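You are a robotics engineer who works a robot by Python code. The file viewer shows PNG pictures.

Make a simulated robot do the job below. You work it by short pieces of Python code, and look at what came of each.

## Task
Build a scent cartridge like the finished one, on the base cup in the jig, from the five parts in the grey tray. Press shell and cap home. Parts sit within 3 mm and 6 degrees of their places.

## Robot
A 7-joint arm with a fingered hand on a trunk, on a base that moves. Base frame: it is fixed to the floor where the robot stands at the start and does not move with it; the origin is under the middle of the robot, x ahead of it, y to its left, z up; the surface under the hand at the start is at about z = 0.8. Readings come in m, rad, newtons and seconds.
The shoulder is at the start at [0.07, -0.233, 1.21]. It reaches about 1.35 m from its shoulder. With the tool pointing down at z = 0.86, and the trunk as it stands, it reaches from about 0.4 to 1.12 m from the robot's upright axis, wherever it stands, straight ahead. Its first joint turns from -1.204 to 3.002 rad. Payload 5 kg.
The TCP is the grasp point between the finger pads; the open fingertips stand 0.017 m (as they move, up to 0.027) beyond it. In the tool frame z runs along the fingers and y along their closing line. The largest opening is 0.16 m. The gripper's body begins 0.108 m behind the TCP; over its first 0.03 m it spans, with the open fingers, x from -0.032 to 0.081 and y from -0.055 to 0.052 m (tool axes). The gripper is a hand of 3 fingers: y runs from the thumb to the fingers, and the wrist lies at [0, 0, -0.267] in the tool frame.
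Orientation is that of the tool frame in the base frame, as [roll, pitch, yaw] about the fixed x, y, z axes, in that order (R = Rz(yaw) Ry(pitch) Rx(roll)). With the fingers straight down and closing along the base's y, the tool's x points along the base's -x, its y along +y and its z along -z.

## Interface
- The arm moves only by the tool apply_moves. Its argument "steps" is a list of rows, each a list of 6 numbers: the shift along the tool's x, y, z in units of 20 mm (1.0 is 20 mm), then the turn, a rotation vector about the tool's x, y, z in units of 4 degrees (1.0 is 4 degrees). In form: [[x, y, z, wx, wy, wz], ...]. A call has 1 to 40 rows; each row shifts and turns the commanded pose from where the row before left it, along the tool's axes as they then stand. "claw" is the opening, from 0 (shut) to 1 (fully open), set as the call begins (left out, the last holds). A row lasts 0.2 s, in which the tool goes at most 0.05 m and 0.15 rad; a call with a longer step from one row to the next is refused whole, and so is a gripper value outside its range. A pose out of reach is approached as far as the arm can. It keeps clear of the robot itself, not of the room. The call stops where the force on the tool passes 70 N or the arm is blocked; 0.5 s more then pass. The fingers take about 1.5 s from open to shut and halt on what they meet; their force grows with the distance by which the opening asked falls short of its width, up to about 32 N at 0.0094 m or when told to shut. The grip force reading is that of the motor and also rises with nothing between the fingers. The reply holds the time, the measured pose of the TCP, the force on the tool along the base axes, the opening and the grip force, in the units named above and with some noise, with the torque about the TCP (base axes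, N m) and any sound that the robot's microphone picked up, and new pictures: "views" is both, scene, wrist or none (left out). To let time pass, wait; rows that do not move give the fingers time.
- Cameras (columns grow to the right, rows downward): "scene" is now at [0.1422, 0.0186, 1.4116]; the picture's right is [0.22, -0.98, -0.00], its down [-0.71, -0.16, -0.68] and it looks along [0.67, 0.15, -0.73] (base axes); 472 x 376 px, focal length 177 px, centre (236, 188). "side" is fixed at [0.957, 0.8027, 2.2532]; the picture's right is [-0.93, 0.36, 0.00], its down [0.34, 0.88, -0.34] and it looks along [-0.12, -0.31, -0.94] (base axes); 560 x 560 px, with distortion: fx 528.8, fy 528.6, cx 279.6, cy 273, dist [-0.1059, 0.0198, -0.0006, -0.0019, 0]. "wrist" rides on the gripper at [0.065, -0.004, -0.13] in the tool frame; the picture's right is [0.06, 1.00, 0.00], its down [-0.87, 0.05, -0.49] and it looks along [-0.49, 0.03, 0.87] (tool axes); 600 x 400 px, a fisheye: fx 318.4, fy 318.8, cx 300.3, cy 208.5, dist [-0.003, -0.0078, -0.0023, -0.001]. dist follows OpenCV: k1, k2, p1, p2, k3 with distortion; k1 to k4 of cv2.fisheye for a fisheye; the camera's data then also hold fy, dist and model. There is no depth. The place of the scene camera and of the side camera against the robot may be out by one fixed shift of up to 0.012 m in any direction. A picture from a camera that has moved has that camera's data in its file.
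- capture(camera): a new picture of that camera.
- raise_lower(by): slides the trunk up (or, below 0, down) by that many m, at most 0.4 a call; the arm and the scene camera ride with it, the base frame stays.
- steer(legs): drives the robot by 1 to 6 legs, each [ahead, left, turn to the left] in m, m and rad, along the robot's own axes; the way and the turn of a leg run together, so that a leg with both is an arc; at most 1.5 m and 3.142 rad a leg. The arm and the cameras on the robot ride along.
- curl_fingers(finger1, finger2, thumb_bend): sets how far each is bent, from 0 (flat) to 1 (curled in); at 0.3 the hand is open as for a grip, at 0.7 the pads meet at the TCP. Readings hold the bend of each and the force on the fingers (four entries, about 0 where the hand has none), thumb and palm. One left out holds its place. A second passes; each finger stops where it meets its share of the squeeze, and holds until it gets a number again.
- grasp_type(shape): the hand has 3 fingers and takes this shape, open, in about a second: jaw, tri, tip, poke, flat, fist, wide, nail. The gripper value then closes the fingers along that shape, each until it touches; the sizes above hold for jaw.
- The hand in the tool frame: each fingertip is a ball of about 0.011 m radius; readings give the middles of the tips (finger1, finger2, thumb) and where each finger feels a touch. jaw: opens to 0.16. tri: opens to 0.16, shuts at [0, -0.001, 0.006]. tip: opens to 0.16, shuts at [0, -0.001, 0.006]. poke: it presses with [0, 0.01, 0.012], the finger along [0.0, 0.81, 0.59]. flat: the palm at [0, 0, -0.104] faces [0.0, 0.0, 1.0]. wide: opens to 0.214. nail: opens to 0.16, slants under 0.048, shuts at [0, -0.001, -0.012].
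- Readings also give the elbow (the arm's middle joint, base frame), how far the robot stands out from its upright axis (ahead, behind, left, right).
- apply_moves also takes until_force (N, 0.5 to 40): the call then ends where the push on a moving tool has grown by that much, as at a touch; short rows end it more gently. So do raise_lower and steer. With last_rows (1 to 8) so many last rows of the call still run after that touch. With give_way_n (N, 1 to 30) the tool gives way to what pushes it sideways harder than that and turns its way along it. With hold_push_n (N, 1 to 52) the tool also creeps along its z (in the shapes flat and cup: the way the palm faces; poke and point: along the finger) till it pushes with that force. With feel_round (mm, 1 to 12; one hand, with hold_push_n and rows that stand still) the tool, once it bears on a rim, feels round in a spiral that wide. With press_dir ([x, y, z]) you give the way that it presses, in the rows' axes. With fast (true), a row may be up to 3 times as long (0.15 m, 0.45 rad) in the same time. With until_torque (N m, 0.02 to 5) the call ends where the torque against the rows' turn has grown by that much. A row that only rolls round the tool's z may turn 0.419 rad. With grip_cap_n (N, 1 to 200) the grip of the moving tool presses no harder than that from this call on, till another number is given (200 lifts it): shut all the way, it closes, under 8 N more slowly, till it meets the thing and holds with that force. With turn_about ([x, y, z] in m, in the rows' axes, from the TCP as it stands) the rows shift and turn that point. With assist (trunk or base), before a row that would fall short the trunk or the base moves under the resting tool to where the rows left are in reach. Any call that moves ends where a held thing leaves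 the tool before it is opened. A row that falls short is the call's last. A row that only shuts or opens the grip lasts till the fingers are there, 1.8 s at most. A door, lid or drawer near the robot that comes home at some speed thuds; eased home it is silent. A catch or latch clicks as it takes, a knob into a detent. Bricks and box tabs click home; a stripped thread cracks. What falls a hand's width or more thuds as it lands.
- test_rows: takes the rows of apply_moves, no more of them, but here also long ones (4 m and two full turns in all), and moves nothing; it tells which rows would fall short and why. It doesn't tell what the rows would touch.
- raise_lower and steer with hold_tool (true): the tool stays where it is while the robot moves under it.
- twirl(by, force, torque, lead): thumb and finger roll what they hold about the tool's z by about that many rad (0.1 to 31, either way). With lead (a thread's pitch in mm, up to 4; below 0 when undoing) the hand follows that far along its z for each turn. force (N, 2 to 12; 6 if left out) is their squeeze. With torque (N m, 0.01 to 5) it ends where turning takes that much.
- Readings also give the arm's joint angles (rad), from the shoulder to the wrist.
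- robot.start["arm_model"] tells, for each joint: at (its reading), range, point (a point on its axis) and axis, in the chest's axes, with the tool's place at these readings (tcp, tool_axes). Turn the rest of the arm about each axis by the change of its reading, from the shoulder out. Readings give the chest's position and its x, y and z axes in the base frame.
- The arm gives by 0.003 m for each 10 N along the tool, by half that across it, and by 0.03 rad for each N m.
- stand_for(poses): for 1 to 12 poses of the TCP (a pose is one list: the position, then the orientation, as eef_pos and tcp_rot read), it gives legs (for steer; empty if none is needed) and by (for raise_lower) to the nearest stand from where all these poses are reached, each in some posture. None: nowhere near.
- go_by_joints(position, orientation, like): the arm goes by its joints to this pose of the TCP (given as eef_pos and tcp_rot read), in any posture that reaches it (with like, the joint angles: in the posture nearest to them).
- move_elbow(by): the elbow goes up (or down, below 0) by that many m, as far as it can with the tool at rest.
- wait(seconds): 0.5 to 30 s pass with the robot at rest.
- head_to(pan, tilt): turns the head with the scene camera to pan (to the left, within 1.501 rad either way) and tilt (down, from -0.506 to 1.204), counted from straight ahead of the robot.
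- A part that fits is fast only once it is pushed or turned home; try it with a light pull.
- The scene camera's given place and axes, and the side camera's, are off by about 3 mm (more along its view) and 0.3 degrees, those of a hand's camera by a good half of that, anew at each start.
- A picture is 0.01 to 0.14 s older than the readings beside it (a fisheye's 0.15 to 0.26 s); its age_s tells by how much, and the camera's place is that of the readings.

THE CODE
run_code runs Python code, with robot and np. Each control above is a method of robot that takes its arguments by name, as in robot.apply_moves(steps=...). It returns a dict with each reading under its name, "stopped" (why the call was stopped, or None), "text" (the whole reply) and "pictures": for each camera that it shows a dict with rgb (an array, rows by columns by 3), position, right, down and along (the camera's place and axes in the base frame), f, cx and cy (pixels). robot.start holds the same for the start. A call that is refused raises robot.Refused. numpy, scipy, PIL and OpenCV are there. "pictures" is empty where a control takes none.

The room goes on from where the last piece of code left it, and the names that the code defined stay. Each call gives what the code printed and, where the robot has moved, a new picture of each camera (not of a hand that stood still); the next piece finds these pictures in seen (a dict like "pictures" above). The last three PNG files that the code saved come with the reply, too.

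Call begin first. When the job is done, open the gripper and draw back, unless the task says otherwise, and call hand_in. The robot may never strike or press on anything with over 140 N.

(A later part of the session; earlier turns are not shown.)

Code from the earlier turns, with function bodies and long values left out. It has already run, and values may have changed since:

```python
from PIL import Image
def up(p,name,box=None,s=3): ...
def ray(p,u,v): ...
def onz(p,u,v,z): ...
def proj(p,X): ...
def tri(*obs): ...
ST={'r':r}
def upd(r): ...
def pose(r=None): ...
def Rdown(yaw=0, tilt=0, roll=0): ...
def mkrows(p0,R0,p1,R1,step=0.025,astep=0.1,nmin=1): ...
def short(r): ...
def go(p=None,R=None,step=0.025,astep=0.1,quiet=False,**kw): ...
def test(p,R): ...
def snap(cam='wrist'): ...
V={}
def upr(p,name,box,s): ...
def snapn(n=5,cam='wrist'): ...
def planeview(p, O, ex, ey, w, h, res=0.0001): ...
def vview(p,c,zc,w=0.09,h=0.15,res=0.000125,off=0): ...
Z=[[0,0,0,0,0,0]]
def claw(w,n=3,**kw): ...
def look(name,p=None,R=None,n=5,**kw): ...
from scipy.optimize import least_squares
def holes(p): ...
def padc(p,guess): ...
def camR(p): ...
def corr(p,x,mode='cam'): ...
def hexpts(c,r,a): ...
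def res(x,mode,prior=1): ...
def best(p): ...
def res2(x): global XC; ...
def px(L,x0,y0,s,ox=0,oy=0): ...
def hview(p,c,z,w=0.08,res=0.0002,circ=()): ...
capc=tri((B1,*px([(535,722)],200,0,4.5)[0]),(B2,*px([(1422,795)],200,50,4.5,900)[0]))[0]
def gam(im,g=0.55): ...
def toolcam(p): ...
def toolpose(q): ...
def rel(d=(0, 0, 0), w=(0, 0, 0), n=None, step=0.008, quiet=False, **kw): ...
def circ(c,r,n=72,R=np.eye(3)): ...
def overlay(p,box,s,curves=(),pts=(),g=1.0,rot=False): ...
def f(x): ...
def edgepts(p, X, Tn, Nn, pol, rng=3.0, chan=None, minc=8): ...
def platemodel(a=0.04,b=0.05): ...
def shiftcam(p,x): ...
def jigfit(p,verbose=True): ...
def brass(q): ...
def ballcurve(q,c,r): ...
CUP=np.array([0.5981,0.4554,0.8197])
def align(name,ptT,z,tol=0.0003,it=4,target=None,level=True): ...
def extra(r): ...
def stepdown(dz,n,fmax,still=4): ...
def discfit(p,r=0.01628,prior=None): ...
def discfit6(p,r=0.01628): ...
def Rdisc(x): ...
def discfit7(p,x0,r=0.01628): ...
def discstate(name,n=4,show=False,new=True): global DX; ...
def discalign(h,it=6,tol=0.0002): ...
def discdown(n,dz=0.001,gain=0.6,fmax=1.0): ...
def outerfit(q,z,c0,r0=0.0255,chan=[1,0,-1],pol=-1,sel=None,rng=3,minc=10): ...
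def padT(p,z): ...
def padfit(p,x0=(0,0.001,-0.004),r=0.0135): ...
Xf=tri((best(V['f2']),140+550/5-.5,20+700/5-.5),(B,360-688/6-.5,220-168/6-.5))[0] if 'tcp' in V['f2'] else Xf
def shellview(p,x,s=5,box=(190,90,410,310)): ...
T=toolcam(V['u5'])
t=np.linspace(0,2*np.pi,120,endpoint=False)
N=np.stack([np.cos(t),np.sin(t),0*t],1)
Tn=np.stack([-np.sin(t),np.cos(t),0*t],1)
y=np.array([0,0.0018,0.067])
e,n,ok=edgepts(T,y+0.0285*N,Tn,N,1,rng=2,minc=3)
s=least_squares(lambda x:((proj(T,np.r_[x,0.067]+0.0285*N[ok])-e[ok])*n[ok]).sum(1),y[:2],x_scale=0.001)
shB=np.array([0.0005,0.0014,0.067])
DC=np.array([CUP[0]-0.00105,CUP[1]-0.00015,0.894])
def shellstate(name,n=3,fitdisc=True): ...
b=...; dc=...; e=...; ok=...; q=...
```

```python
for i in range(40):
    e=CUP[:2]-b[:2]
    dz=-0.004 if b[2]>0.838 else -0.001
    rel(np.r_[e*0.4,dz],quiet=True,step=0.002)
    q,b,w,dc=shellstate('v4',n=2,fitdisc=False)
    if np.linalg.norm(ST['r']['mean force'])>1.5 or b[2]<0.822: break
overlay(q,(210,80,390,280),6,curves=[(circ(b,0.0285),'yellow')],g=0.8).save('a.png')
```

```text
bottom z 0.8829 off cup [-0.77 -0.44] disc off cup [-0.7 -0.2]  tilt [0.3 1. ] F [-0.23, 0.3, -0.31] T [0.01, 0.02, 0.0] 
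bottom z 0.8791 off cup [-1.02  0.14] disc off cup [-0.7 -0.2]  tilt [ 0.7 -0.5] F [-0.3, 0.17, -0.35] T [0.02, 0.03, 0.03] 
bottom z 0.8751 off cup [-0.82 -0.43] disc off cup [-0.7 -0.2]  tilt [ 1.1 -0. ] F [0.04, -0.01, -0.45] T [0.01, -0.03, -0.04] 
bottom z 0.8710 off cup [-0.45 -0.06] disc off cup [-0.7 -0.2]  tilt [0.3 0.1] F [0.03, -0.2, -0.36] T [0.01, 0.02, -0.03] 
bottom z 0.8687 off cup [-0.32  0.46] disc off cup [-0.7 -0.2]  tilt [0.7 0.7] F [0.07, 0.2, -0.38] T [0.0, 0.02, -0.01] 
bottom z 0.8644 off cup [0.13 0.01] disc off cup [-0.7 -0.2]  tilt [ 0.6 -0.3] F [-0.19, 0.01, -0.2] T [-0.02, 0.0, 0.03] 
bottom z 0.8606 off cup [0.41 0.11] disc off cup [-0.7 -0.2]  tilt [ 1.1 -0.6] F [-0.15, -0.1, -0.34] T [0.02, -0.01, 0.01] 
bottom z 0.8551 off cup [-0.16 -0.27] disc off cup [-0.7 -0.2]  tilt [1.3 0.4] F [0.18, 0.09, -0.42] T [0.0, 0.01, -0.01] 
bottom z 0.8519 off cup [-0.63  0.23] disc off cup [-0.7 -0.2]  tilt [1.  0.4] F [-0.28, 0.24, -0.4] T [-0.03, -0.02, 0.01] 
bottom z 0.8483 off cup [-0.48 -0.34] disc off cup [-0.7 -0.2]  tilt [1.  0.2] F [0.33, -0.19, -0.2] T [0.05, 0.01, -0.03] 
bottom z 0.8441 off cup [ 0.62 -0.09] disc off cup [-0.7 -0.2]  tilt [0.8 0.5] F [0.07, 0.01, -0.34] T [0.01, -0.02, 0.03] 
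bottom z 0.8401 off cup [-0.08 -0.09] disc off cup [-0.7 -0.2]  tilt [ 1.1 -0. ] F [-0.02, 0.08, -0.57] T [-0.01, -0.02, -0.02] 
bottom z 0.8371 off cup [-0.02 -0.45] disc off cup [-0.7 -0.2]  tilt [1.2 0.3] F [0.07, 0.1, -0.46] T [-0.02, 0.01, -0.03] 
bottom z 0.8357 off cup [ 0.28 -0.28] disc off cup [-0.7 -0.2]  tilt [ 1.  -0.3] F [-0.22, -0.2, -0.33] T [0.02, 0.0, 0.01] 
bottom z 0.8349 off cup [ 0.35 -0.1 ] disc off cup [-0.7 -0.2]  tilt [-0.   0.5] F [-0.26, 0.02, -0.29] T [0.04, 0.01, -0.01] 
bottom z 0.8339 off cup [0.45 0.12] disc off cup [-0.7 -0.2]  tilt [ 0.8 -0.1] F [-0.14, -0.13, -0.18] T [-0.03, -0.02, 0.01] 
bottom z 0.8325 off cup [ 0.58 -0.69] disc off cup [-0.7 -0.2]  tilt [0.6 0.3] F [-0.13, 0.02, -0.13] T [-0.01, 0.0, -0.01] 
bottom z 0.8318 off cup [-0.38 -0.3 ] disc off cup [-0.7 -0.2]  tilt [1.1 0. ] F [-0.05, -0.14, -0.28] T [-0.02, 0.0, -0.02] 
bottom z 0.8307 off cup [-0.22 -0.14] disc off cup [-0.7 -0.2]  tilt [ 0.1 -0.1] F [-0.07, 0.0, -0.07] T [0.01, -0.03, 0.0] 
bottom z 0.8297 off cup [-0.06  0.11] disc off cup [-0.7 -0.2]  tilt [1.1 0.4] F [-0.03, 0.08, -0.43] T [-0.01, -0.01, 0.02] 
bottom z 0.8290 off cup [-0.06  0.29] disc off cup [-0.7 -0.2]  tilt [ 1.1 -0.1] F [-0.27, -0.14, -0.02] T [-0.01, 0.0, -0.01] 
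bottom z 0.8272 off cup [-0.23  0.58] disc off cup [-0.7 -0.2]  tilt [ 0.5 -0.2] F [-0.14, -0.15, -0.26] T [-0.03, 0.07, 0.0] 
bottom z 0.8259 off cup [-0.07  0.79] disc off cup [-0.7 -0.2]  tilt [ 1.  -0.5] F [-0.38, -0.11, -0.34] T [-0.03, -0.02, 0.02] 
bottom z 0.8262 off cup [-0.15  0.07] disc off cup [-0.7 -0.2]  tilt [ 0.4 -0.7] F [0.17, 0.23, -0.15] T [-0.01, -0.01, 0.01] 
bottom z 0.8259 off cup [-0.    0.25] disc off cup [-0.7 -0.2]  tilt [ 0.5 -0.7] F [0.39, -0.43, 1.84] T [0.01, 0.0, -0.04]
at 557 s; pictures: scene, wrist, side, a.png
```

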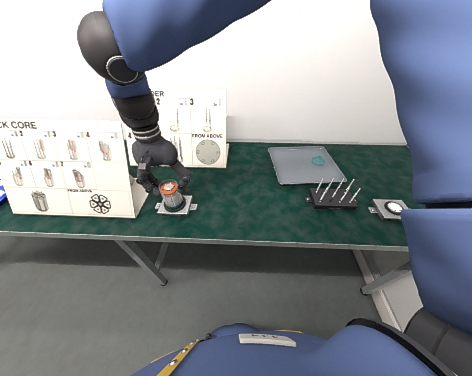

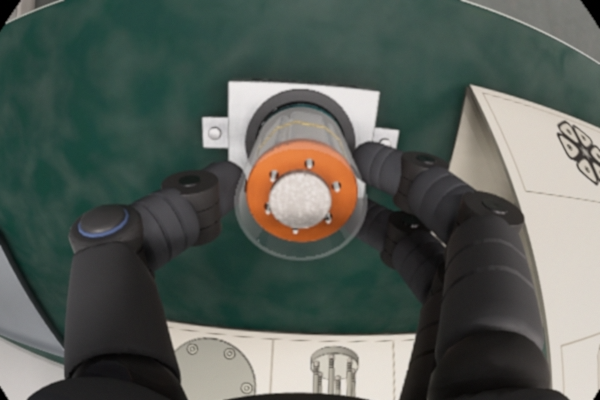

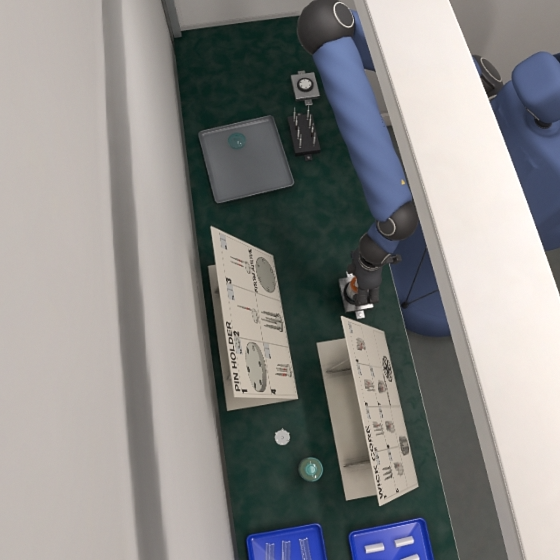

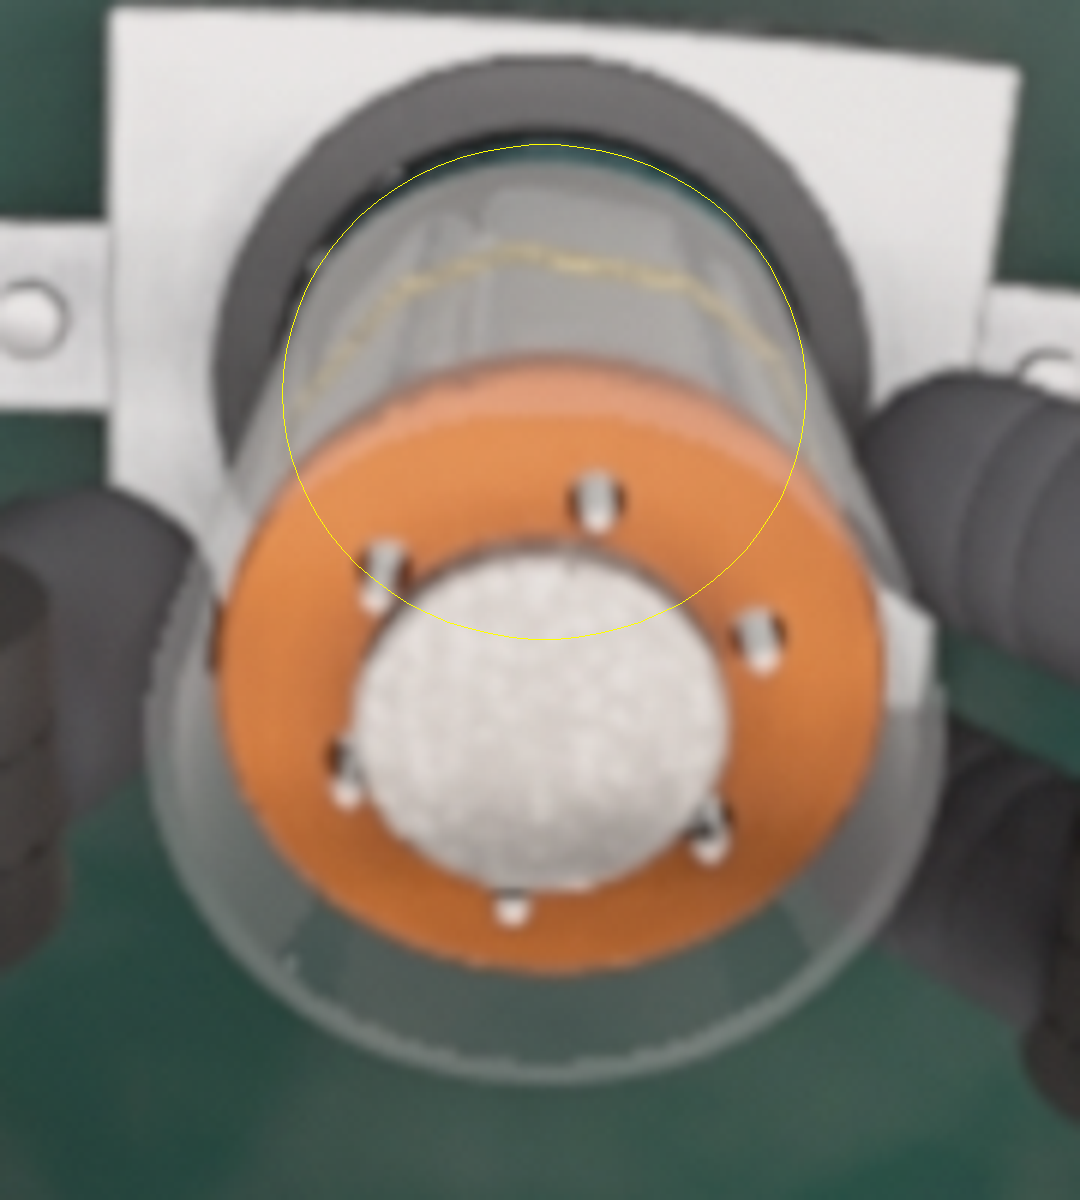

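```python
r=upd(robot.apply_moves(steps=Z*3,claw=0,grip_cap_n=22)); print(short(r),r['finger forces'])
def rimT(p):
    y,n=outerfit(toolcam(p),-0.013,[0,0.0018],0.0285,chan=None,pol=-1,minc=3,rng=2.5,sel=lambda N:N[:,0]<-0.2); return (y*1000).round(2)
for i in range(9):
    r=rel([0,0,-0.001],quiet=True); ex=extra(r)
    q,b,w,dc=shellstate('v5',n=2,fitdisc=False); print('   ',ex,ST['r']['width'],ST['r']['finger forces'],rimT(V['v5']))
    if ST['r']['mean force'][2]>20 or ex: break
overlay(q,(210,80,390,280),6,curves=[(circ(b,0.0285),'yellow')],g=0.8).save('a.png')
```

```text
t557.9 pos [0.5985, 0.4533, 0.8923] rot [3.141, 0.002, 2.946] F [-0.3, -1.7, 2.5] T [-0.05, -0.01, -0.02] w 0.0481 ff 22.6 stop None [11.5, 10.6, 0.1, 0.0, 21.6, 0.0]
bottom z 0.8253 off cup [-0.02  0.28] disc off cup [-0.7 -0.2]  tilt [0.3 0.5] F [-1.15, -0.77, 5.44] T [0.04, -0.02, 0.01] 
    ['heard: snap'] 0.0481 [12.0, 10.6, 0.0, 0.0, 22.0, 0.0] [ 0.14  1.74 28.76]
at 559 s; pictures: scene, wrist, side, a.png
```

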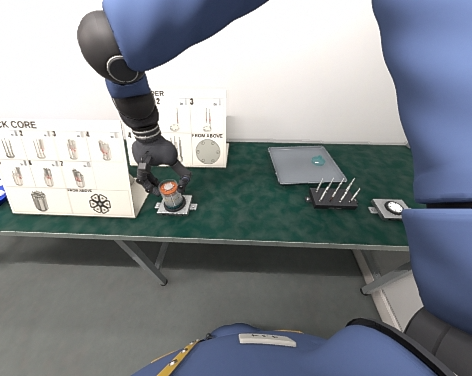

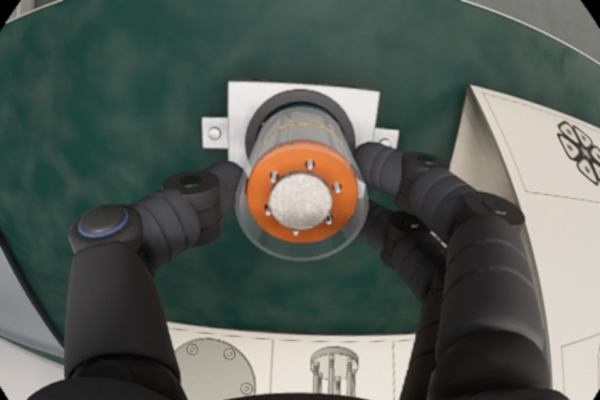

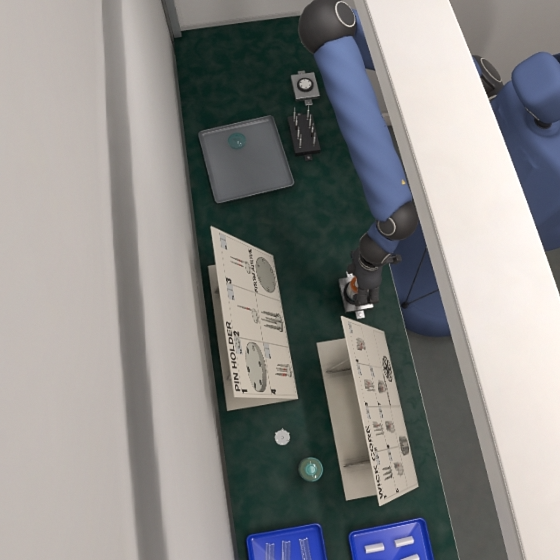

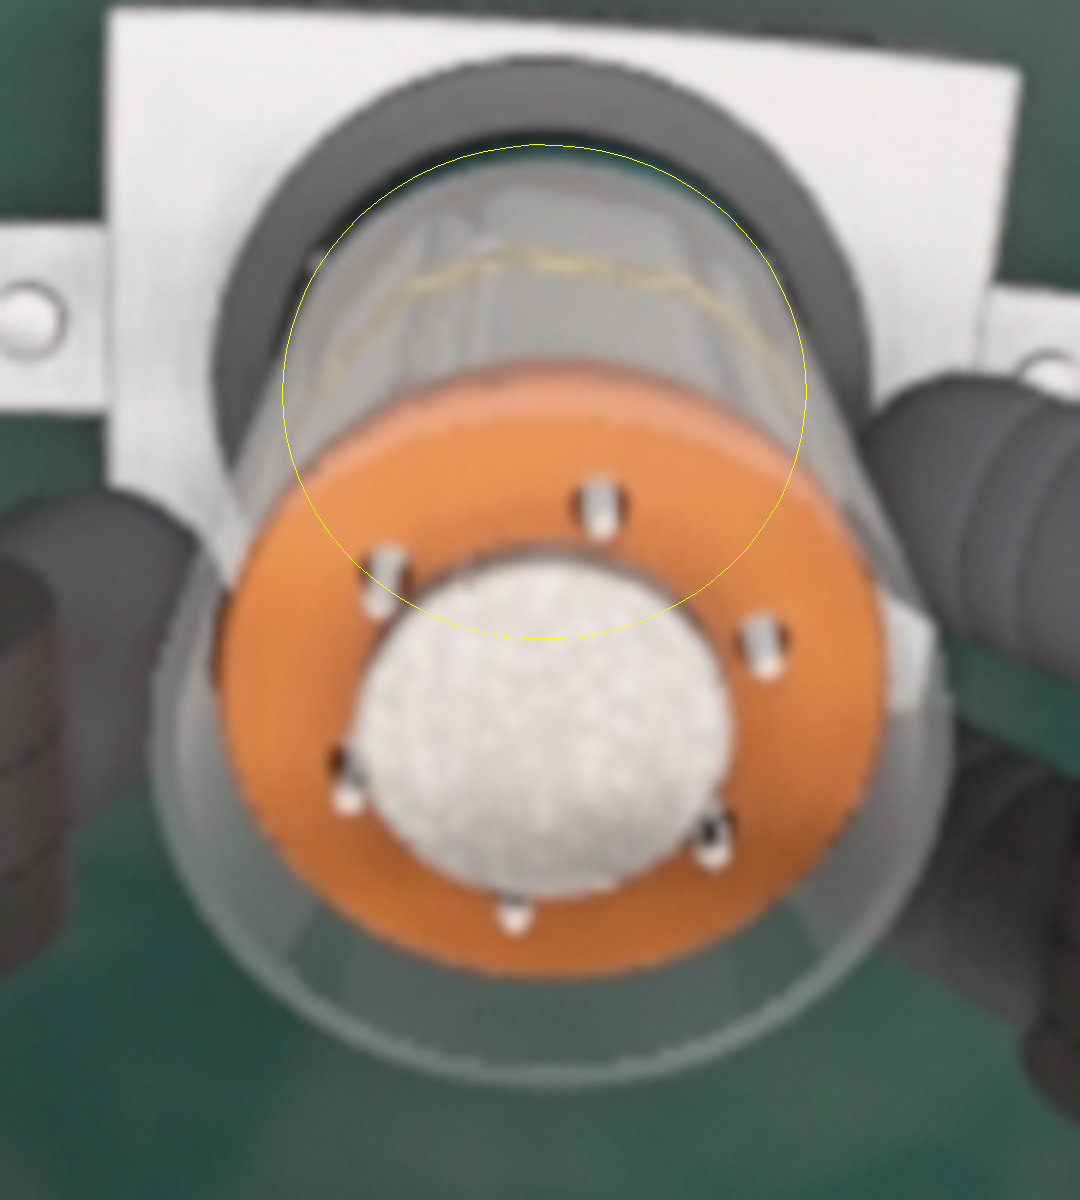

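```python
for i in range(6):
    r=rel([0,0,-0.001],quiet=True); ex=extra(r)
    q,b,w,dc=shellstate('v5',n=2,fitdisc=False); y,n=outerfit(q,0.905,CUP,0.0285,chan=None,pol=-1,minc=3,rng=3,sel=lambda N:N[:,0]>0.2)
    print('   ',ex,ST['r']['width'],ST['r']['finger forces'],'rim',((y-np.r_[CUP[:2],0])*1000).round(2))
    if ST['r']['mean force'][2]>14: break
for i in range(8):
    r=rel([0,0,0.001],quiet=True); r=upd(robot.wait(seconds=0.6)); print(r['mean force'],r['eef_pos'],extra(r))
    if r['mean force'][2]<1.5: break
```

```text
bottom z 0.8251 off cup [-0.05  0.09] disc off cup [-0.7 -0.2]  tilt [-1.6 -0. ] F [-0.91, 0.36, 7.86] T [0.02, 0.0, 0.02] 
    [] 0.0479 [12.3, 11.4, 0.1, 0.1, 21.7, 0.1] rim [ 0.6   0.35 28.8 ]
bottom z 0.8249 off cup [-0.02  0.28] disc off cup [-0.7 -0.2]  tilt [-0.3 -0.2] F [-0.72, -0.65, 10.51] T [0.01, 0.0, 0.01] 
    [] 0.0481 [12.3, 10.8, 0.0, 0.1, 23.0, 0.0] rim [ 0.64  0.53 28.78]
bottom z 0.8242 off cup [-0.28  0.34] disc off cup [-0.7 -0.2]  tilt [-0.6 -0.1] F [0.02, -0.93, 12.72] T [0.01, -0.01, 0.02] 
    [] 0.048 [12.4, 11.5, 0.1, 0.0, 24.2, 0.0] rim [ 0.14  0.61 28.75]
bottom z 0.8239 off cup [-0.14  0.21] disc off cup [-0.7 -0.2]  tilt [-2.1  0.2] F [-0.16, -0.25, 14.95] T [0.05, 0.01, 0.0] 
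    [] 0.0481 [12.7, 12.2, 0.0, 0.0, 23.7, 0.0] rim [ 0.14  0.56 28.7 ]
[-0.92, -1.59, 13.95] [0.5981, 0.4539, 0.8897] []
[-0.87, -0.07, 10.53] [0.5981, 0.4537, 0.8899] []
[-0.94, -1.49, 8.09] [0.5981, 0.4539, 0.89] []
[1.07, -1.28, 5.49] [0.5977, 0.4539, 0.8902] []
[1.18, -1.41, 3.44] [0.5972, 0.4536, 0.8918] []
[0.71, -0.62, 0.38] [0.5974, 0.4537, 0.892] []
at 571 s; pictures: scene, wrist, side
```

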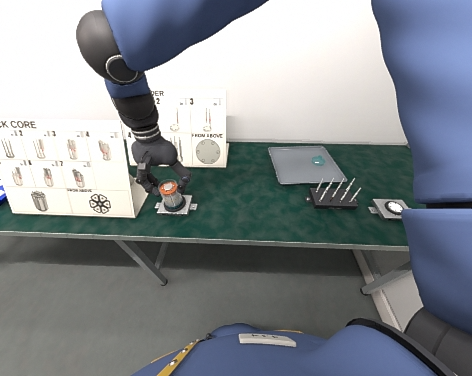

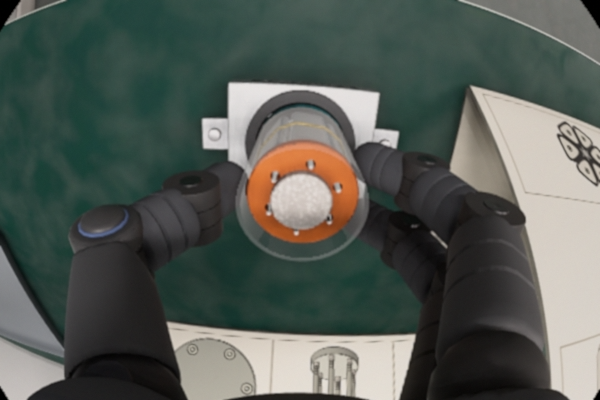

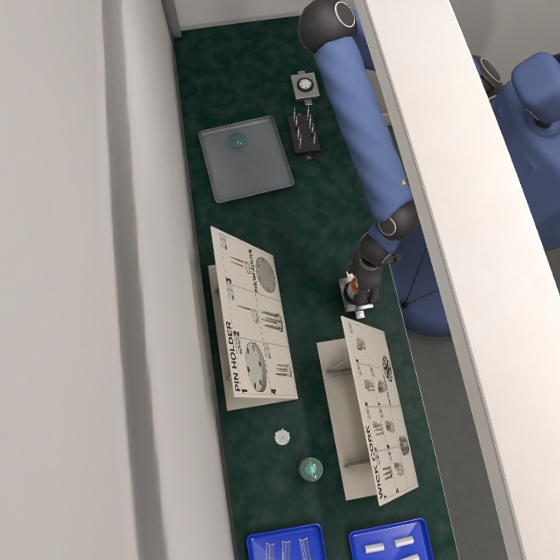

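```python
k=0
for i in range(3):
    r=rel([0,0,0.0008],quiet=True); ex=extra(r); k+=1
    q,b,w,dc=shellstate('v6',n=2,fitdisc=False); y,n=outerfit(q,0.894,CUP,0.0255,sel=lambda N:N[:,0]>-0.2); print('    ',ex,'disc',((y-np.r_[CUP[:2],0])*1000).round(2))
    if ST['r']['mean force'][2]<-2 or ex: break
overlay(q,(210,80,390,280),6,curves=[(circ(b,0.0285),'yellow')],g=0.8).save('a.png')
```

```text
bottom z 0.8257 off cup [-0.8   0.44] disc off cup [-0.7 -0.2]  tilt [ 1.6 -0.6] F [0.56, -0.35, 0.31] T [-0.03, 0.0, -0.04] 
     [] disc [ 0.58  1.17 25.63]
bottom z 0.8263 off cup [-0.59  0.52] disc off cup [-0.7 -0.2]  tilt [ 1.3 -0.9] F [0.33, -0.54, -0.91] T [-0.04, -0.01, -0.01] 
     [] disc [ 0.97  1.29 25.73]
bottom z 0.8272 off cup [-0.61 -0.14] disc off cup [-0.7 -0.2]  tilt [ 1.4 -0.6] F [0.17, -0.04, -0.85] T [0.03, -0.01, 0.0] 
     [] disc [ 1.37  0.59 25.92]
at 575 s; pictures: scene, wrist, side, a.png
```

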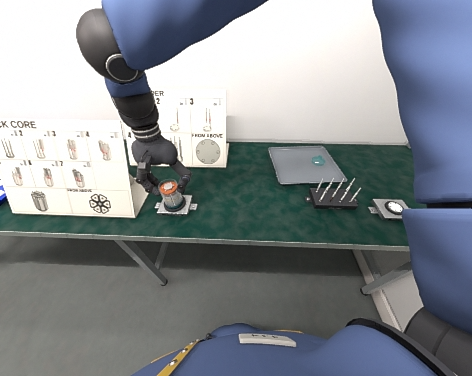

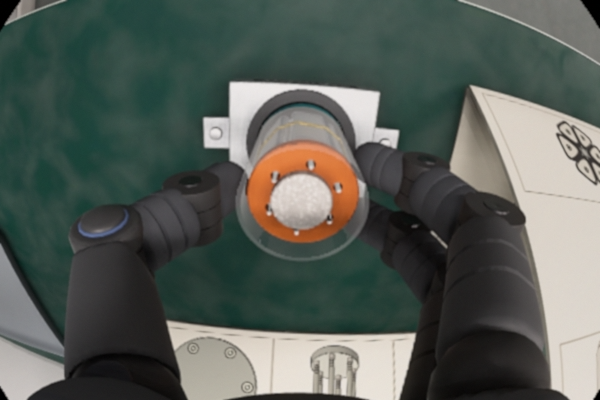

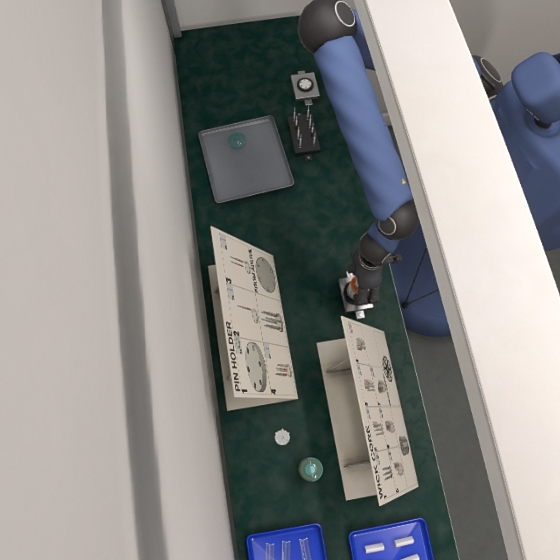

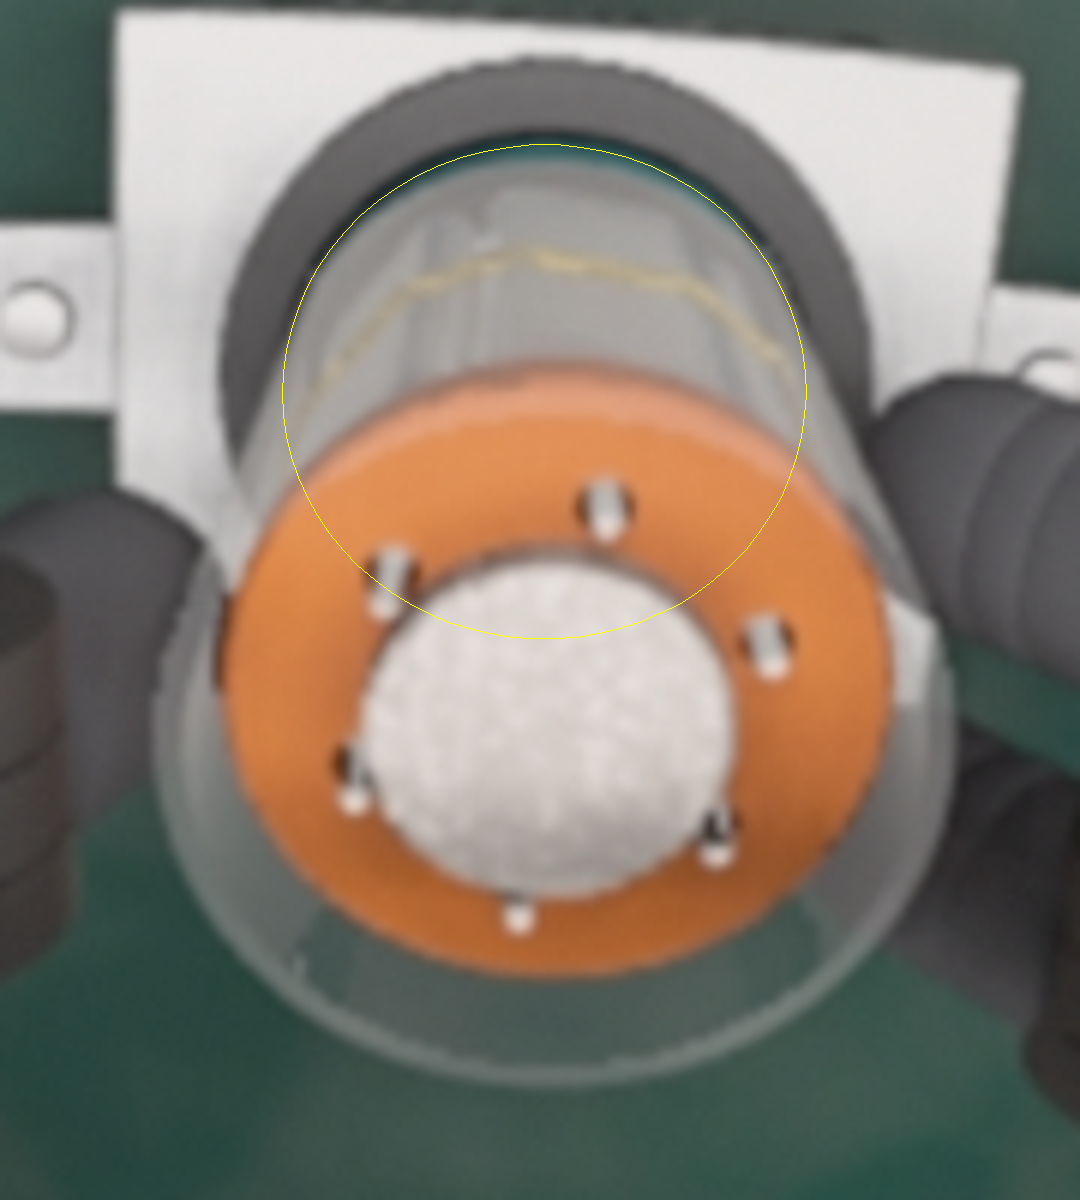

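```python
for i in range(8):
    e=CUP[:2]-b[:2]
    rel(np.r_[e*0.3,-0.0008],quiet=True)
    q,b,w,dc=shellstate('v6',n=2,fitdisc=False)
    if ST['r']['mean force'][2]>2.5: break
rel([0,0,0.0005],quiet=True)
r=upd(robot.apply_moves(steps=Z*4,claw=0.058/0.16)); print(short(r),extra(r))
r=upd(robot.apply_moves(steps=Z*4,claw=0.08/0.16)); print(short(r),extra(r))
look('x0',n=4)
rel([0,0,0.06],quiet=True)
look('x1',[0.655,0.443,0.945],Rdown(-11.4,0),n=5,step=0.012)
go([0.57,0.455,0.96],Rdown(-11.4,0),step=0.012)
look('x2',[0.545,0.465,0.915],Rdown(-11.4,-42),step=0.012,astep=0.07,n=6)
q=jigfit(V['x1']); print('disc',(outerfit(q,0.894,CUP)[0]-np.r_[CUP[:2],0])*1000,'pad',(outerfit(q,0.900,CUP,0.0135,chan=[-1,0,1],pol=-1,rng=5)[0]-np.r_[CUP[:2],0])*1000)
q=jigfit(V['x2'])
B=best(V['f3'])
a=vview(dict(q,rgb=gam(q['rgb'],0.7)),CUP,0.8772,h=0.14,off=0.0285); b_=vview(dict(B,rgb=gam(B['rgb'],0.7)),Xf,0.862,h=0.14,off=0.0285)
Image.fromarray(np.hstack([a,b_])).save('a.png')
```

```text
bottom z 0.8265 off cup [-0.28  0.29] disc off cup [-0.7 -0.2]  tilt [ 1.3 -0.9] F [0.11, 0.02, -0.67] T [0.0, -0.03, -0.01] 
bottom z 0.8251 off cup [-0.18 -0.44] disc off cup [-0.7 -0.2]  tilt [0.7 0.5] F [0.07, 0.19, -0.01] T [0.03, -0.03, 0.04] 
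bottom z 0.8249 off cup [-0.12 -0.28] disc off cup [-0.7 -0.2]  tilt [0.5 0.3] F [-0.14, -0.71, 2.07] T [0.03, 0.02, 0.03] 
bottom z 0.8248 off cup [-0.03 -0.17] disc off cup [-0.7 -0.2]  tilt [0.5 0.5] F [-0.39, -0.83, 2.7] T [0.04, 0.01, 0.01] 
t582.6 pos [0.5984, 0.4541, 0.8908] rot [-3.14, 0.001, 2.948] F [-1.0, -0.2, 0.3] T [-0.05, -0.03, 0.0] w 0.0577 ff 0.1 stop None []
t584.0 pos [0.5984, 0.4541, 0.8908] rot [-3.14, 0.001, 2.948] F [-0.5, 0.6, 0.3] T [0.0, 0.03, 0.04] w 0.0785 ff 0.1 stop None []
t588.7 pos [0.6552, 0.4439, 0.9441] rot [-3.14, -0.004, 2.938] F [-0.2, 0.8, 0.4] T [0.0, 0.0, 0.02] w 0.0790 ff 0.0 stop None
t591.8 pos [0.5691, 0.4545, 0.9593] rot [-3.14, -0.002, 2.938] F [0.1, 0.6, -0.3] T [0.0, 0.0, 0.02] w 0.0790 ff 0.1 stop None
t595.1 pos [0.5465, 0.4632, 0.9154] rot [3.134, 0.739, 2.944] F [-0.7, -0.1, 1.0] T [-0.01, 0.01, 0.0] w 0.0790 ff 0.0 stop None
jigfit n 68 shift mm [0.5054 0.3977 0.1523] rot mrad [-0.0062 -0.2983 -0.4884] bias -0.43 rms 0.11
disc [ 0.6255  0.459  25.5482] pad [ 0.7428 -0.4119 13.7496]
jigfit n 43 shift mm [-0.6547  1.3718 -0.4762] rot mrad [2.3384 0.5727 1.9821] bias 0.14 rms 0.16
at 596 s; pictures: scene, wrist, side, a.png
```

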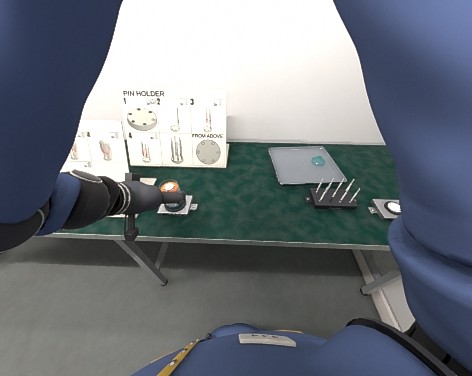

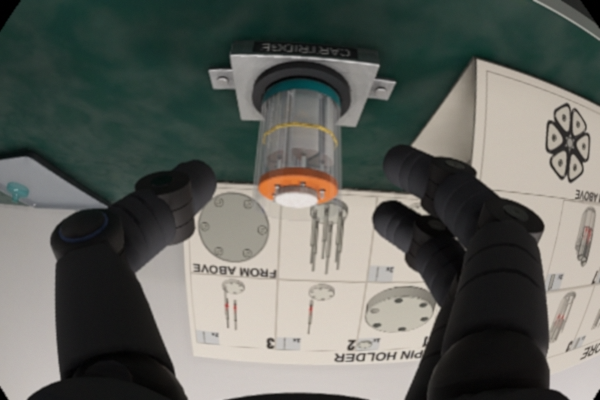

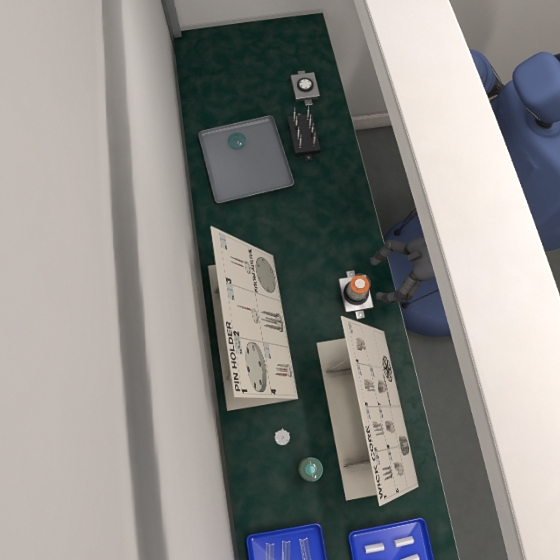

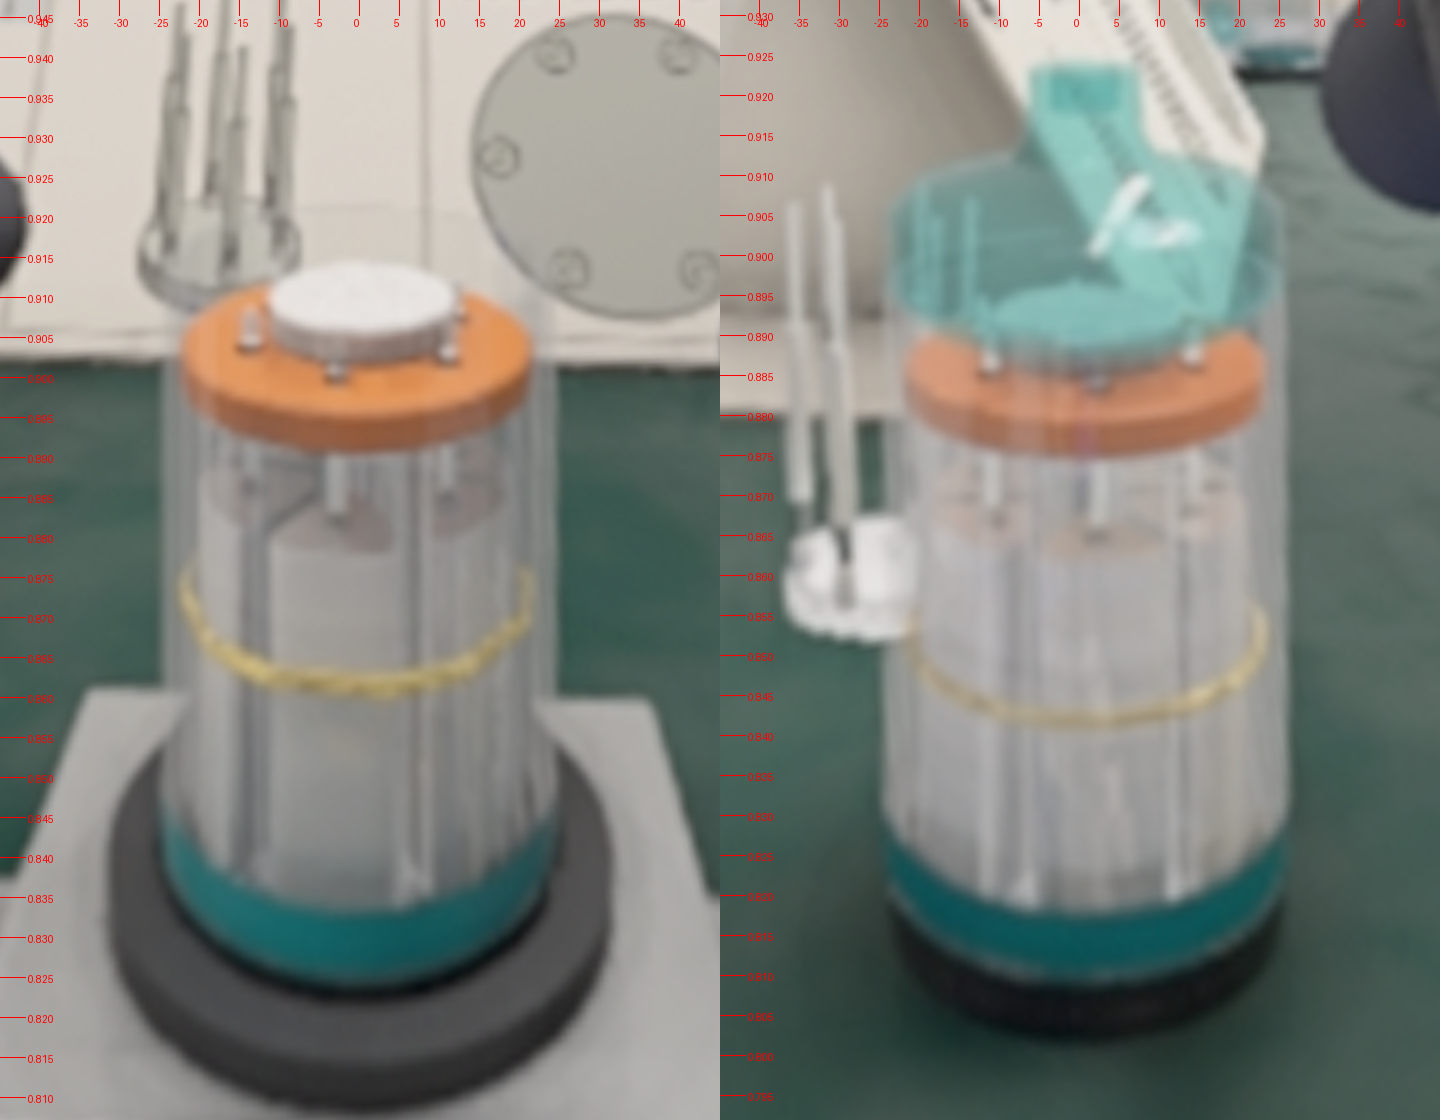

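```python
go([0.54,0.43,0.99],Rdown(-11.4,0),step=0.012,astep=0.07)
go([0.66,0.08,1.0],Rdown(-40,0))
go([0.70,-0.03,0.96],Rdown(-60,-20),claw=0.1/0.16)
p,R=[0.725,-0.105,0.865],Rdown(-62,-45)
p0,R0=pose(); t=robot.test_rows(steps=mkrows(p0,R0,p,R,0.04,0.14)); print(t['text'])
print('wrist',np.array(p)+R@[0,0,-0.267],'cam',np.array(p)+R@[0.065,0,-0.13])
if t['text'].startswith('every'):
    look('y1',p,R,step=0.012,astep=0.07,n=8)
    B=best(V['y1']); c=B['rgb'].astype(float); B['rgb']=np.clip((c-40)*2,0,255).astype(np.uint8)
    Image.fromarray(vview(B,capc,0.815,w=0.08,h=0.07,res=0.00006)).save('a.png')
```

```text
t598.7 pos [0.5399, 0.4313, 0.9909] rot [3.141, -0.004, 2.941] F [-0.2, 0.2, -0.5] T [-0.01, 0.07, 0.02] w 0.0790 ff 0.1 stop None
t602.2 pos [0.6582, 0.0801, 1.0008] rot [-3.138, 0.006, 2.443] F [-0.2, -0.1, 0.4] T [0.01, -0.03, -0.02] w 0.0791 ff 0.1 stop None
t604.2 pos [0.7012, -0.0304, 0.9584] rot [3.139, 0.349, 2.091] F [0.4, -0.8, -0.4] T [0.01, 0.01, 0.01] w 0.0970 ff 0.2 stop None
every row is in reach
fingertips at the last pose, as now bent (base frame): [[0.775, -0.072, 0.853], [0.785, -0.091, 0.874], [0.672, -0.138, 0.865]]
wrist [0.6364 0.0617 1.0538] cam [0.6603 0.0167 0.911 ]
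t606.9 pos [0.7254, -0.1064, 0.8684] rot [-3.139, 0.779, 2.066] F [0.5, 0.6, 0.0] T [0.0, 0.03, 0.03] w 0.0971 ff 0.1 stop None
at 608 s; pictures: scene, wrist, side, a.png
```

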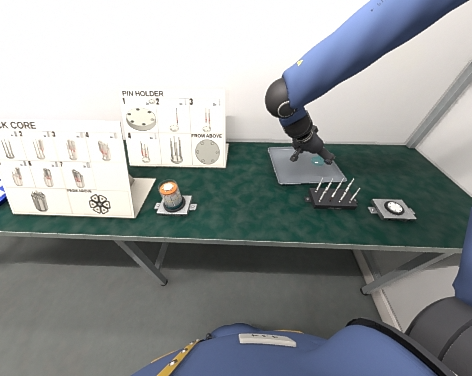

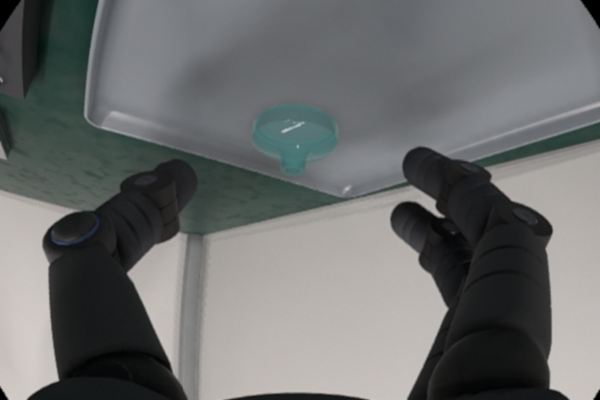

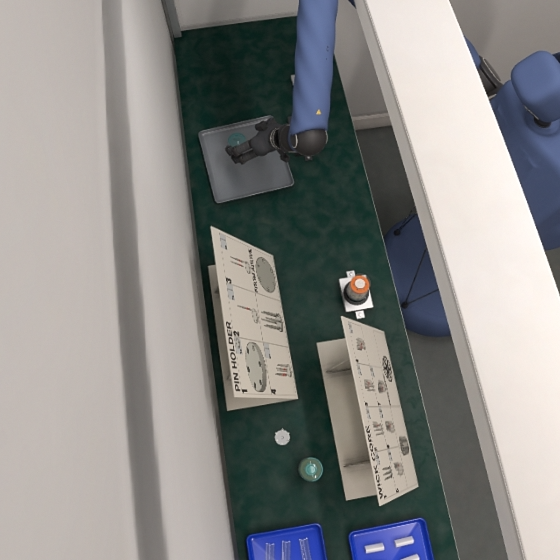

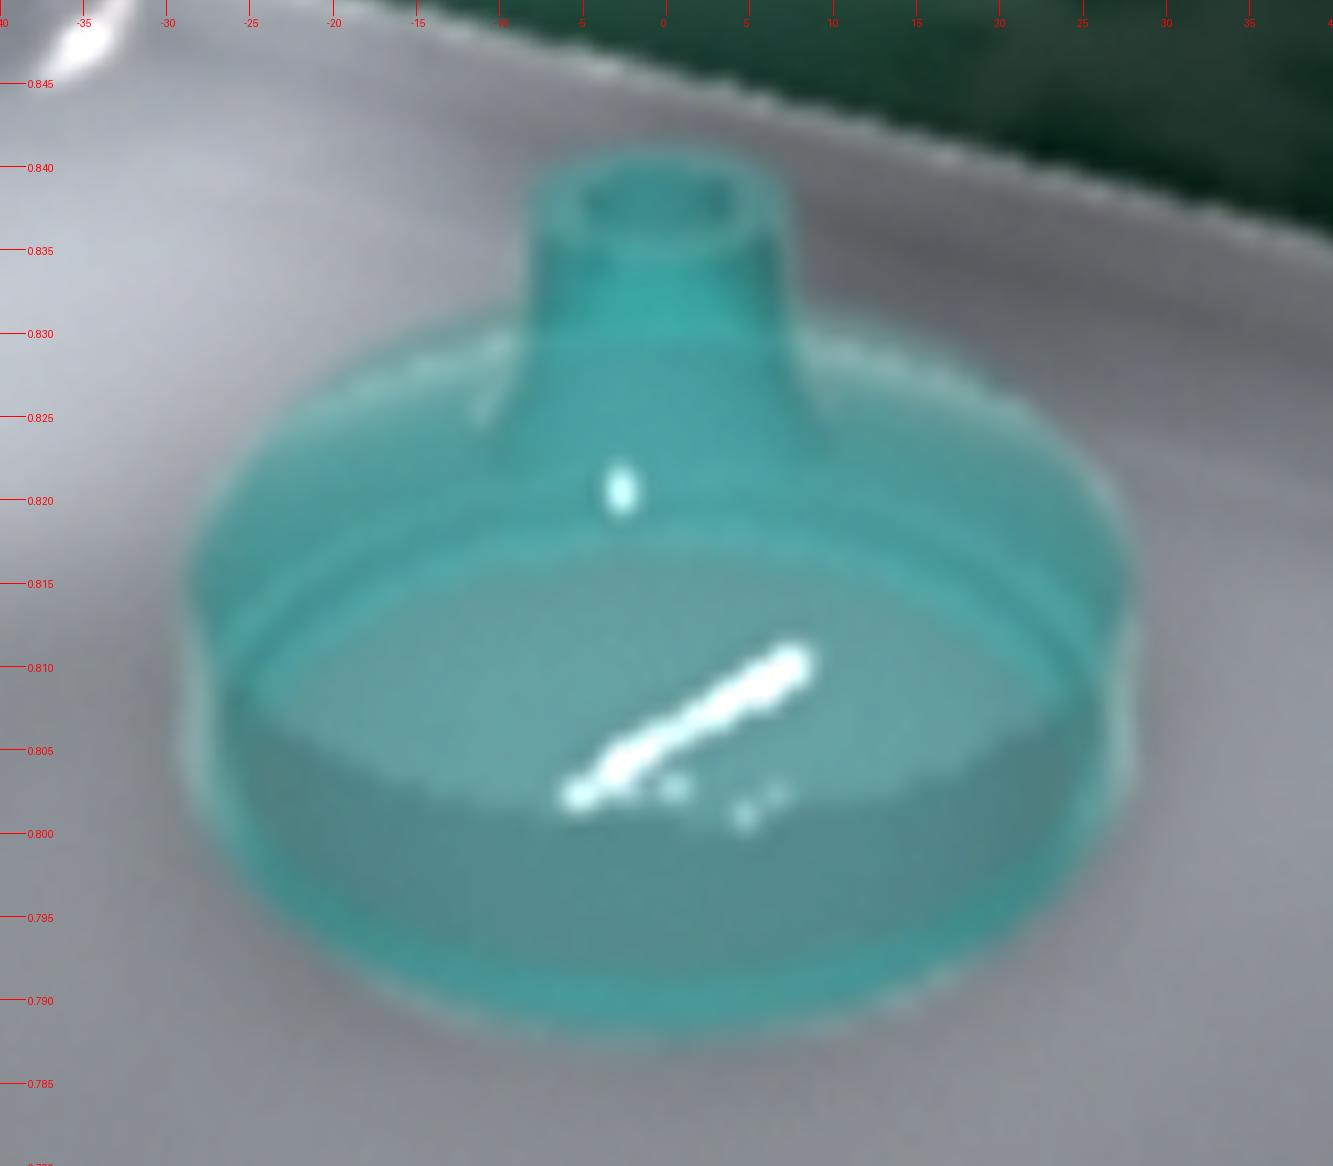

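```python
Rc=Rdown(-55,0)
go([0.73,-0.12,0.93],Rdown(-58,-15),step=0.012,astep=0.07)
claw(0.07)
look('y2',[0.7437,-0.1474,0.87],Rc,step=0.012,astep=0.07,n=4)
def capfit(p,z,c0=(0,0.001),sel=None,rng=5):
    return outerfit(toolcam(p),z,c0,0.0285,chan=[-1,0.5,0.5],pol=-1,minc=2,rng=rng,sel=sel)
tz=toolpose(best(V['y2']))[0][2]
yf,n=capfit(V['y2'],tz-0.817,sel=lambda N:N[:,0]<0.1); yn,n2=capfit(V['y2'],tz-0.807,sel=lambda N:N[:,0]>-0.1); print(tz,yf*1000,n,yn*1000,n2)
T=toolcam(V['y2'])
overlay(T,(220,80,380,220),7,curves=[(circ(np.r_[yf[:2],tz-0.817],yf[2]),'red'),(circ(np.r_[yn[:2],tz-0.807],yn[2]),'blue'),(circ(np.r_[yn[:2],tz-0.838],0.0075),'yellow')]).save('a.png')
```

```text
t609.8 pos [0.7308, -0.1186, 0.93] rot [3.139, 0.268, 2.127] F [1.2, -0.1, -0.9] T [0.0, 0.0, -0.01] w 0.0971 ff 0.0 stop None
t612.8 pos [0.7437, -0.1484, 0.8682] rot [3.14, -0.004, 2.183] F [-0.2, 0.4, 0.1] T [0.01, 0.0, -0.04] w 0.0696 ff 0.0 stop None
0.8684856915245023 [ 0.2336  1.0341 28.1576] 47 [-2.3034  1.2327 29.4163] 43
at 614 s; pictures: scene, wrist, side, a.png
```

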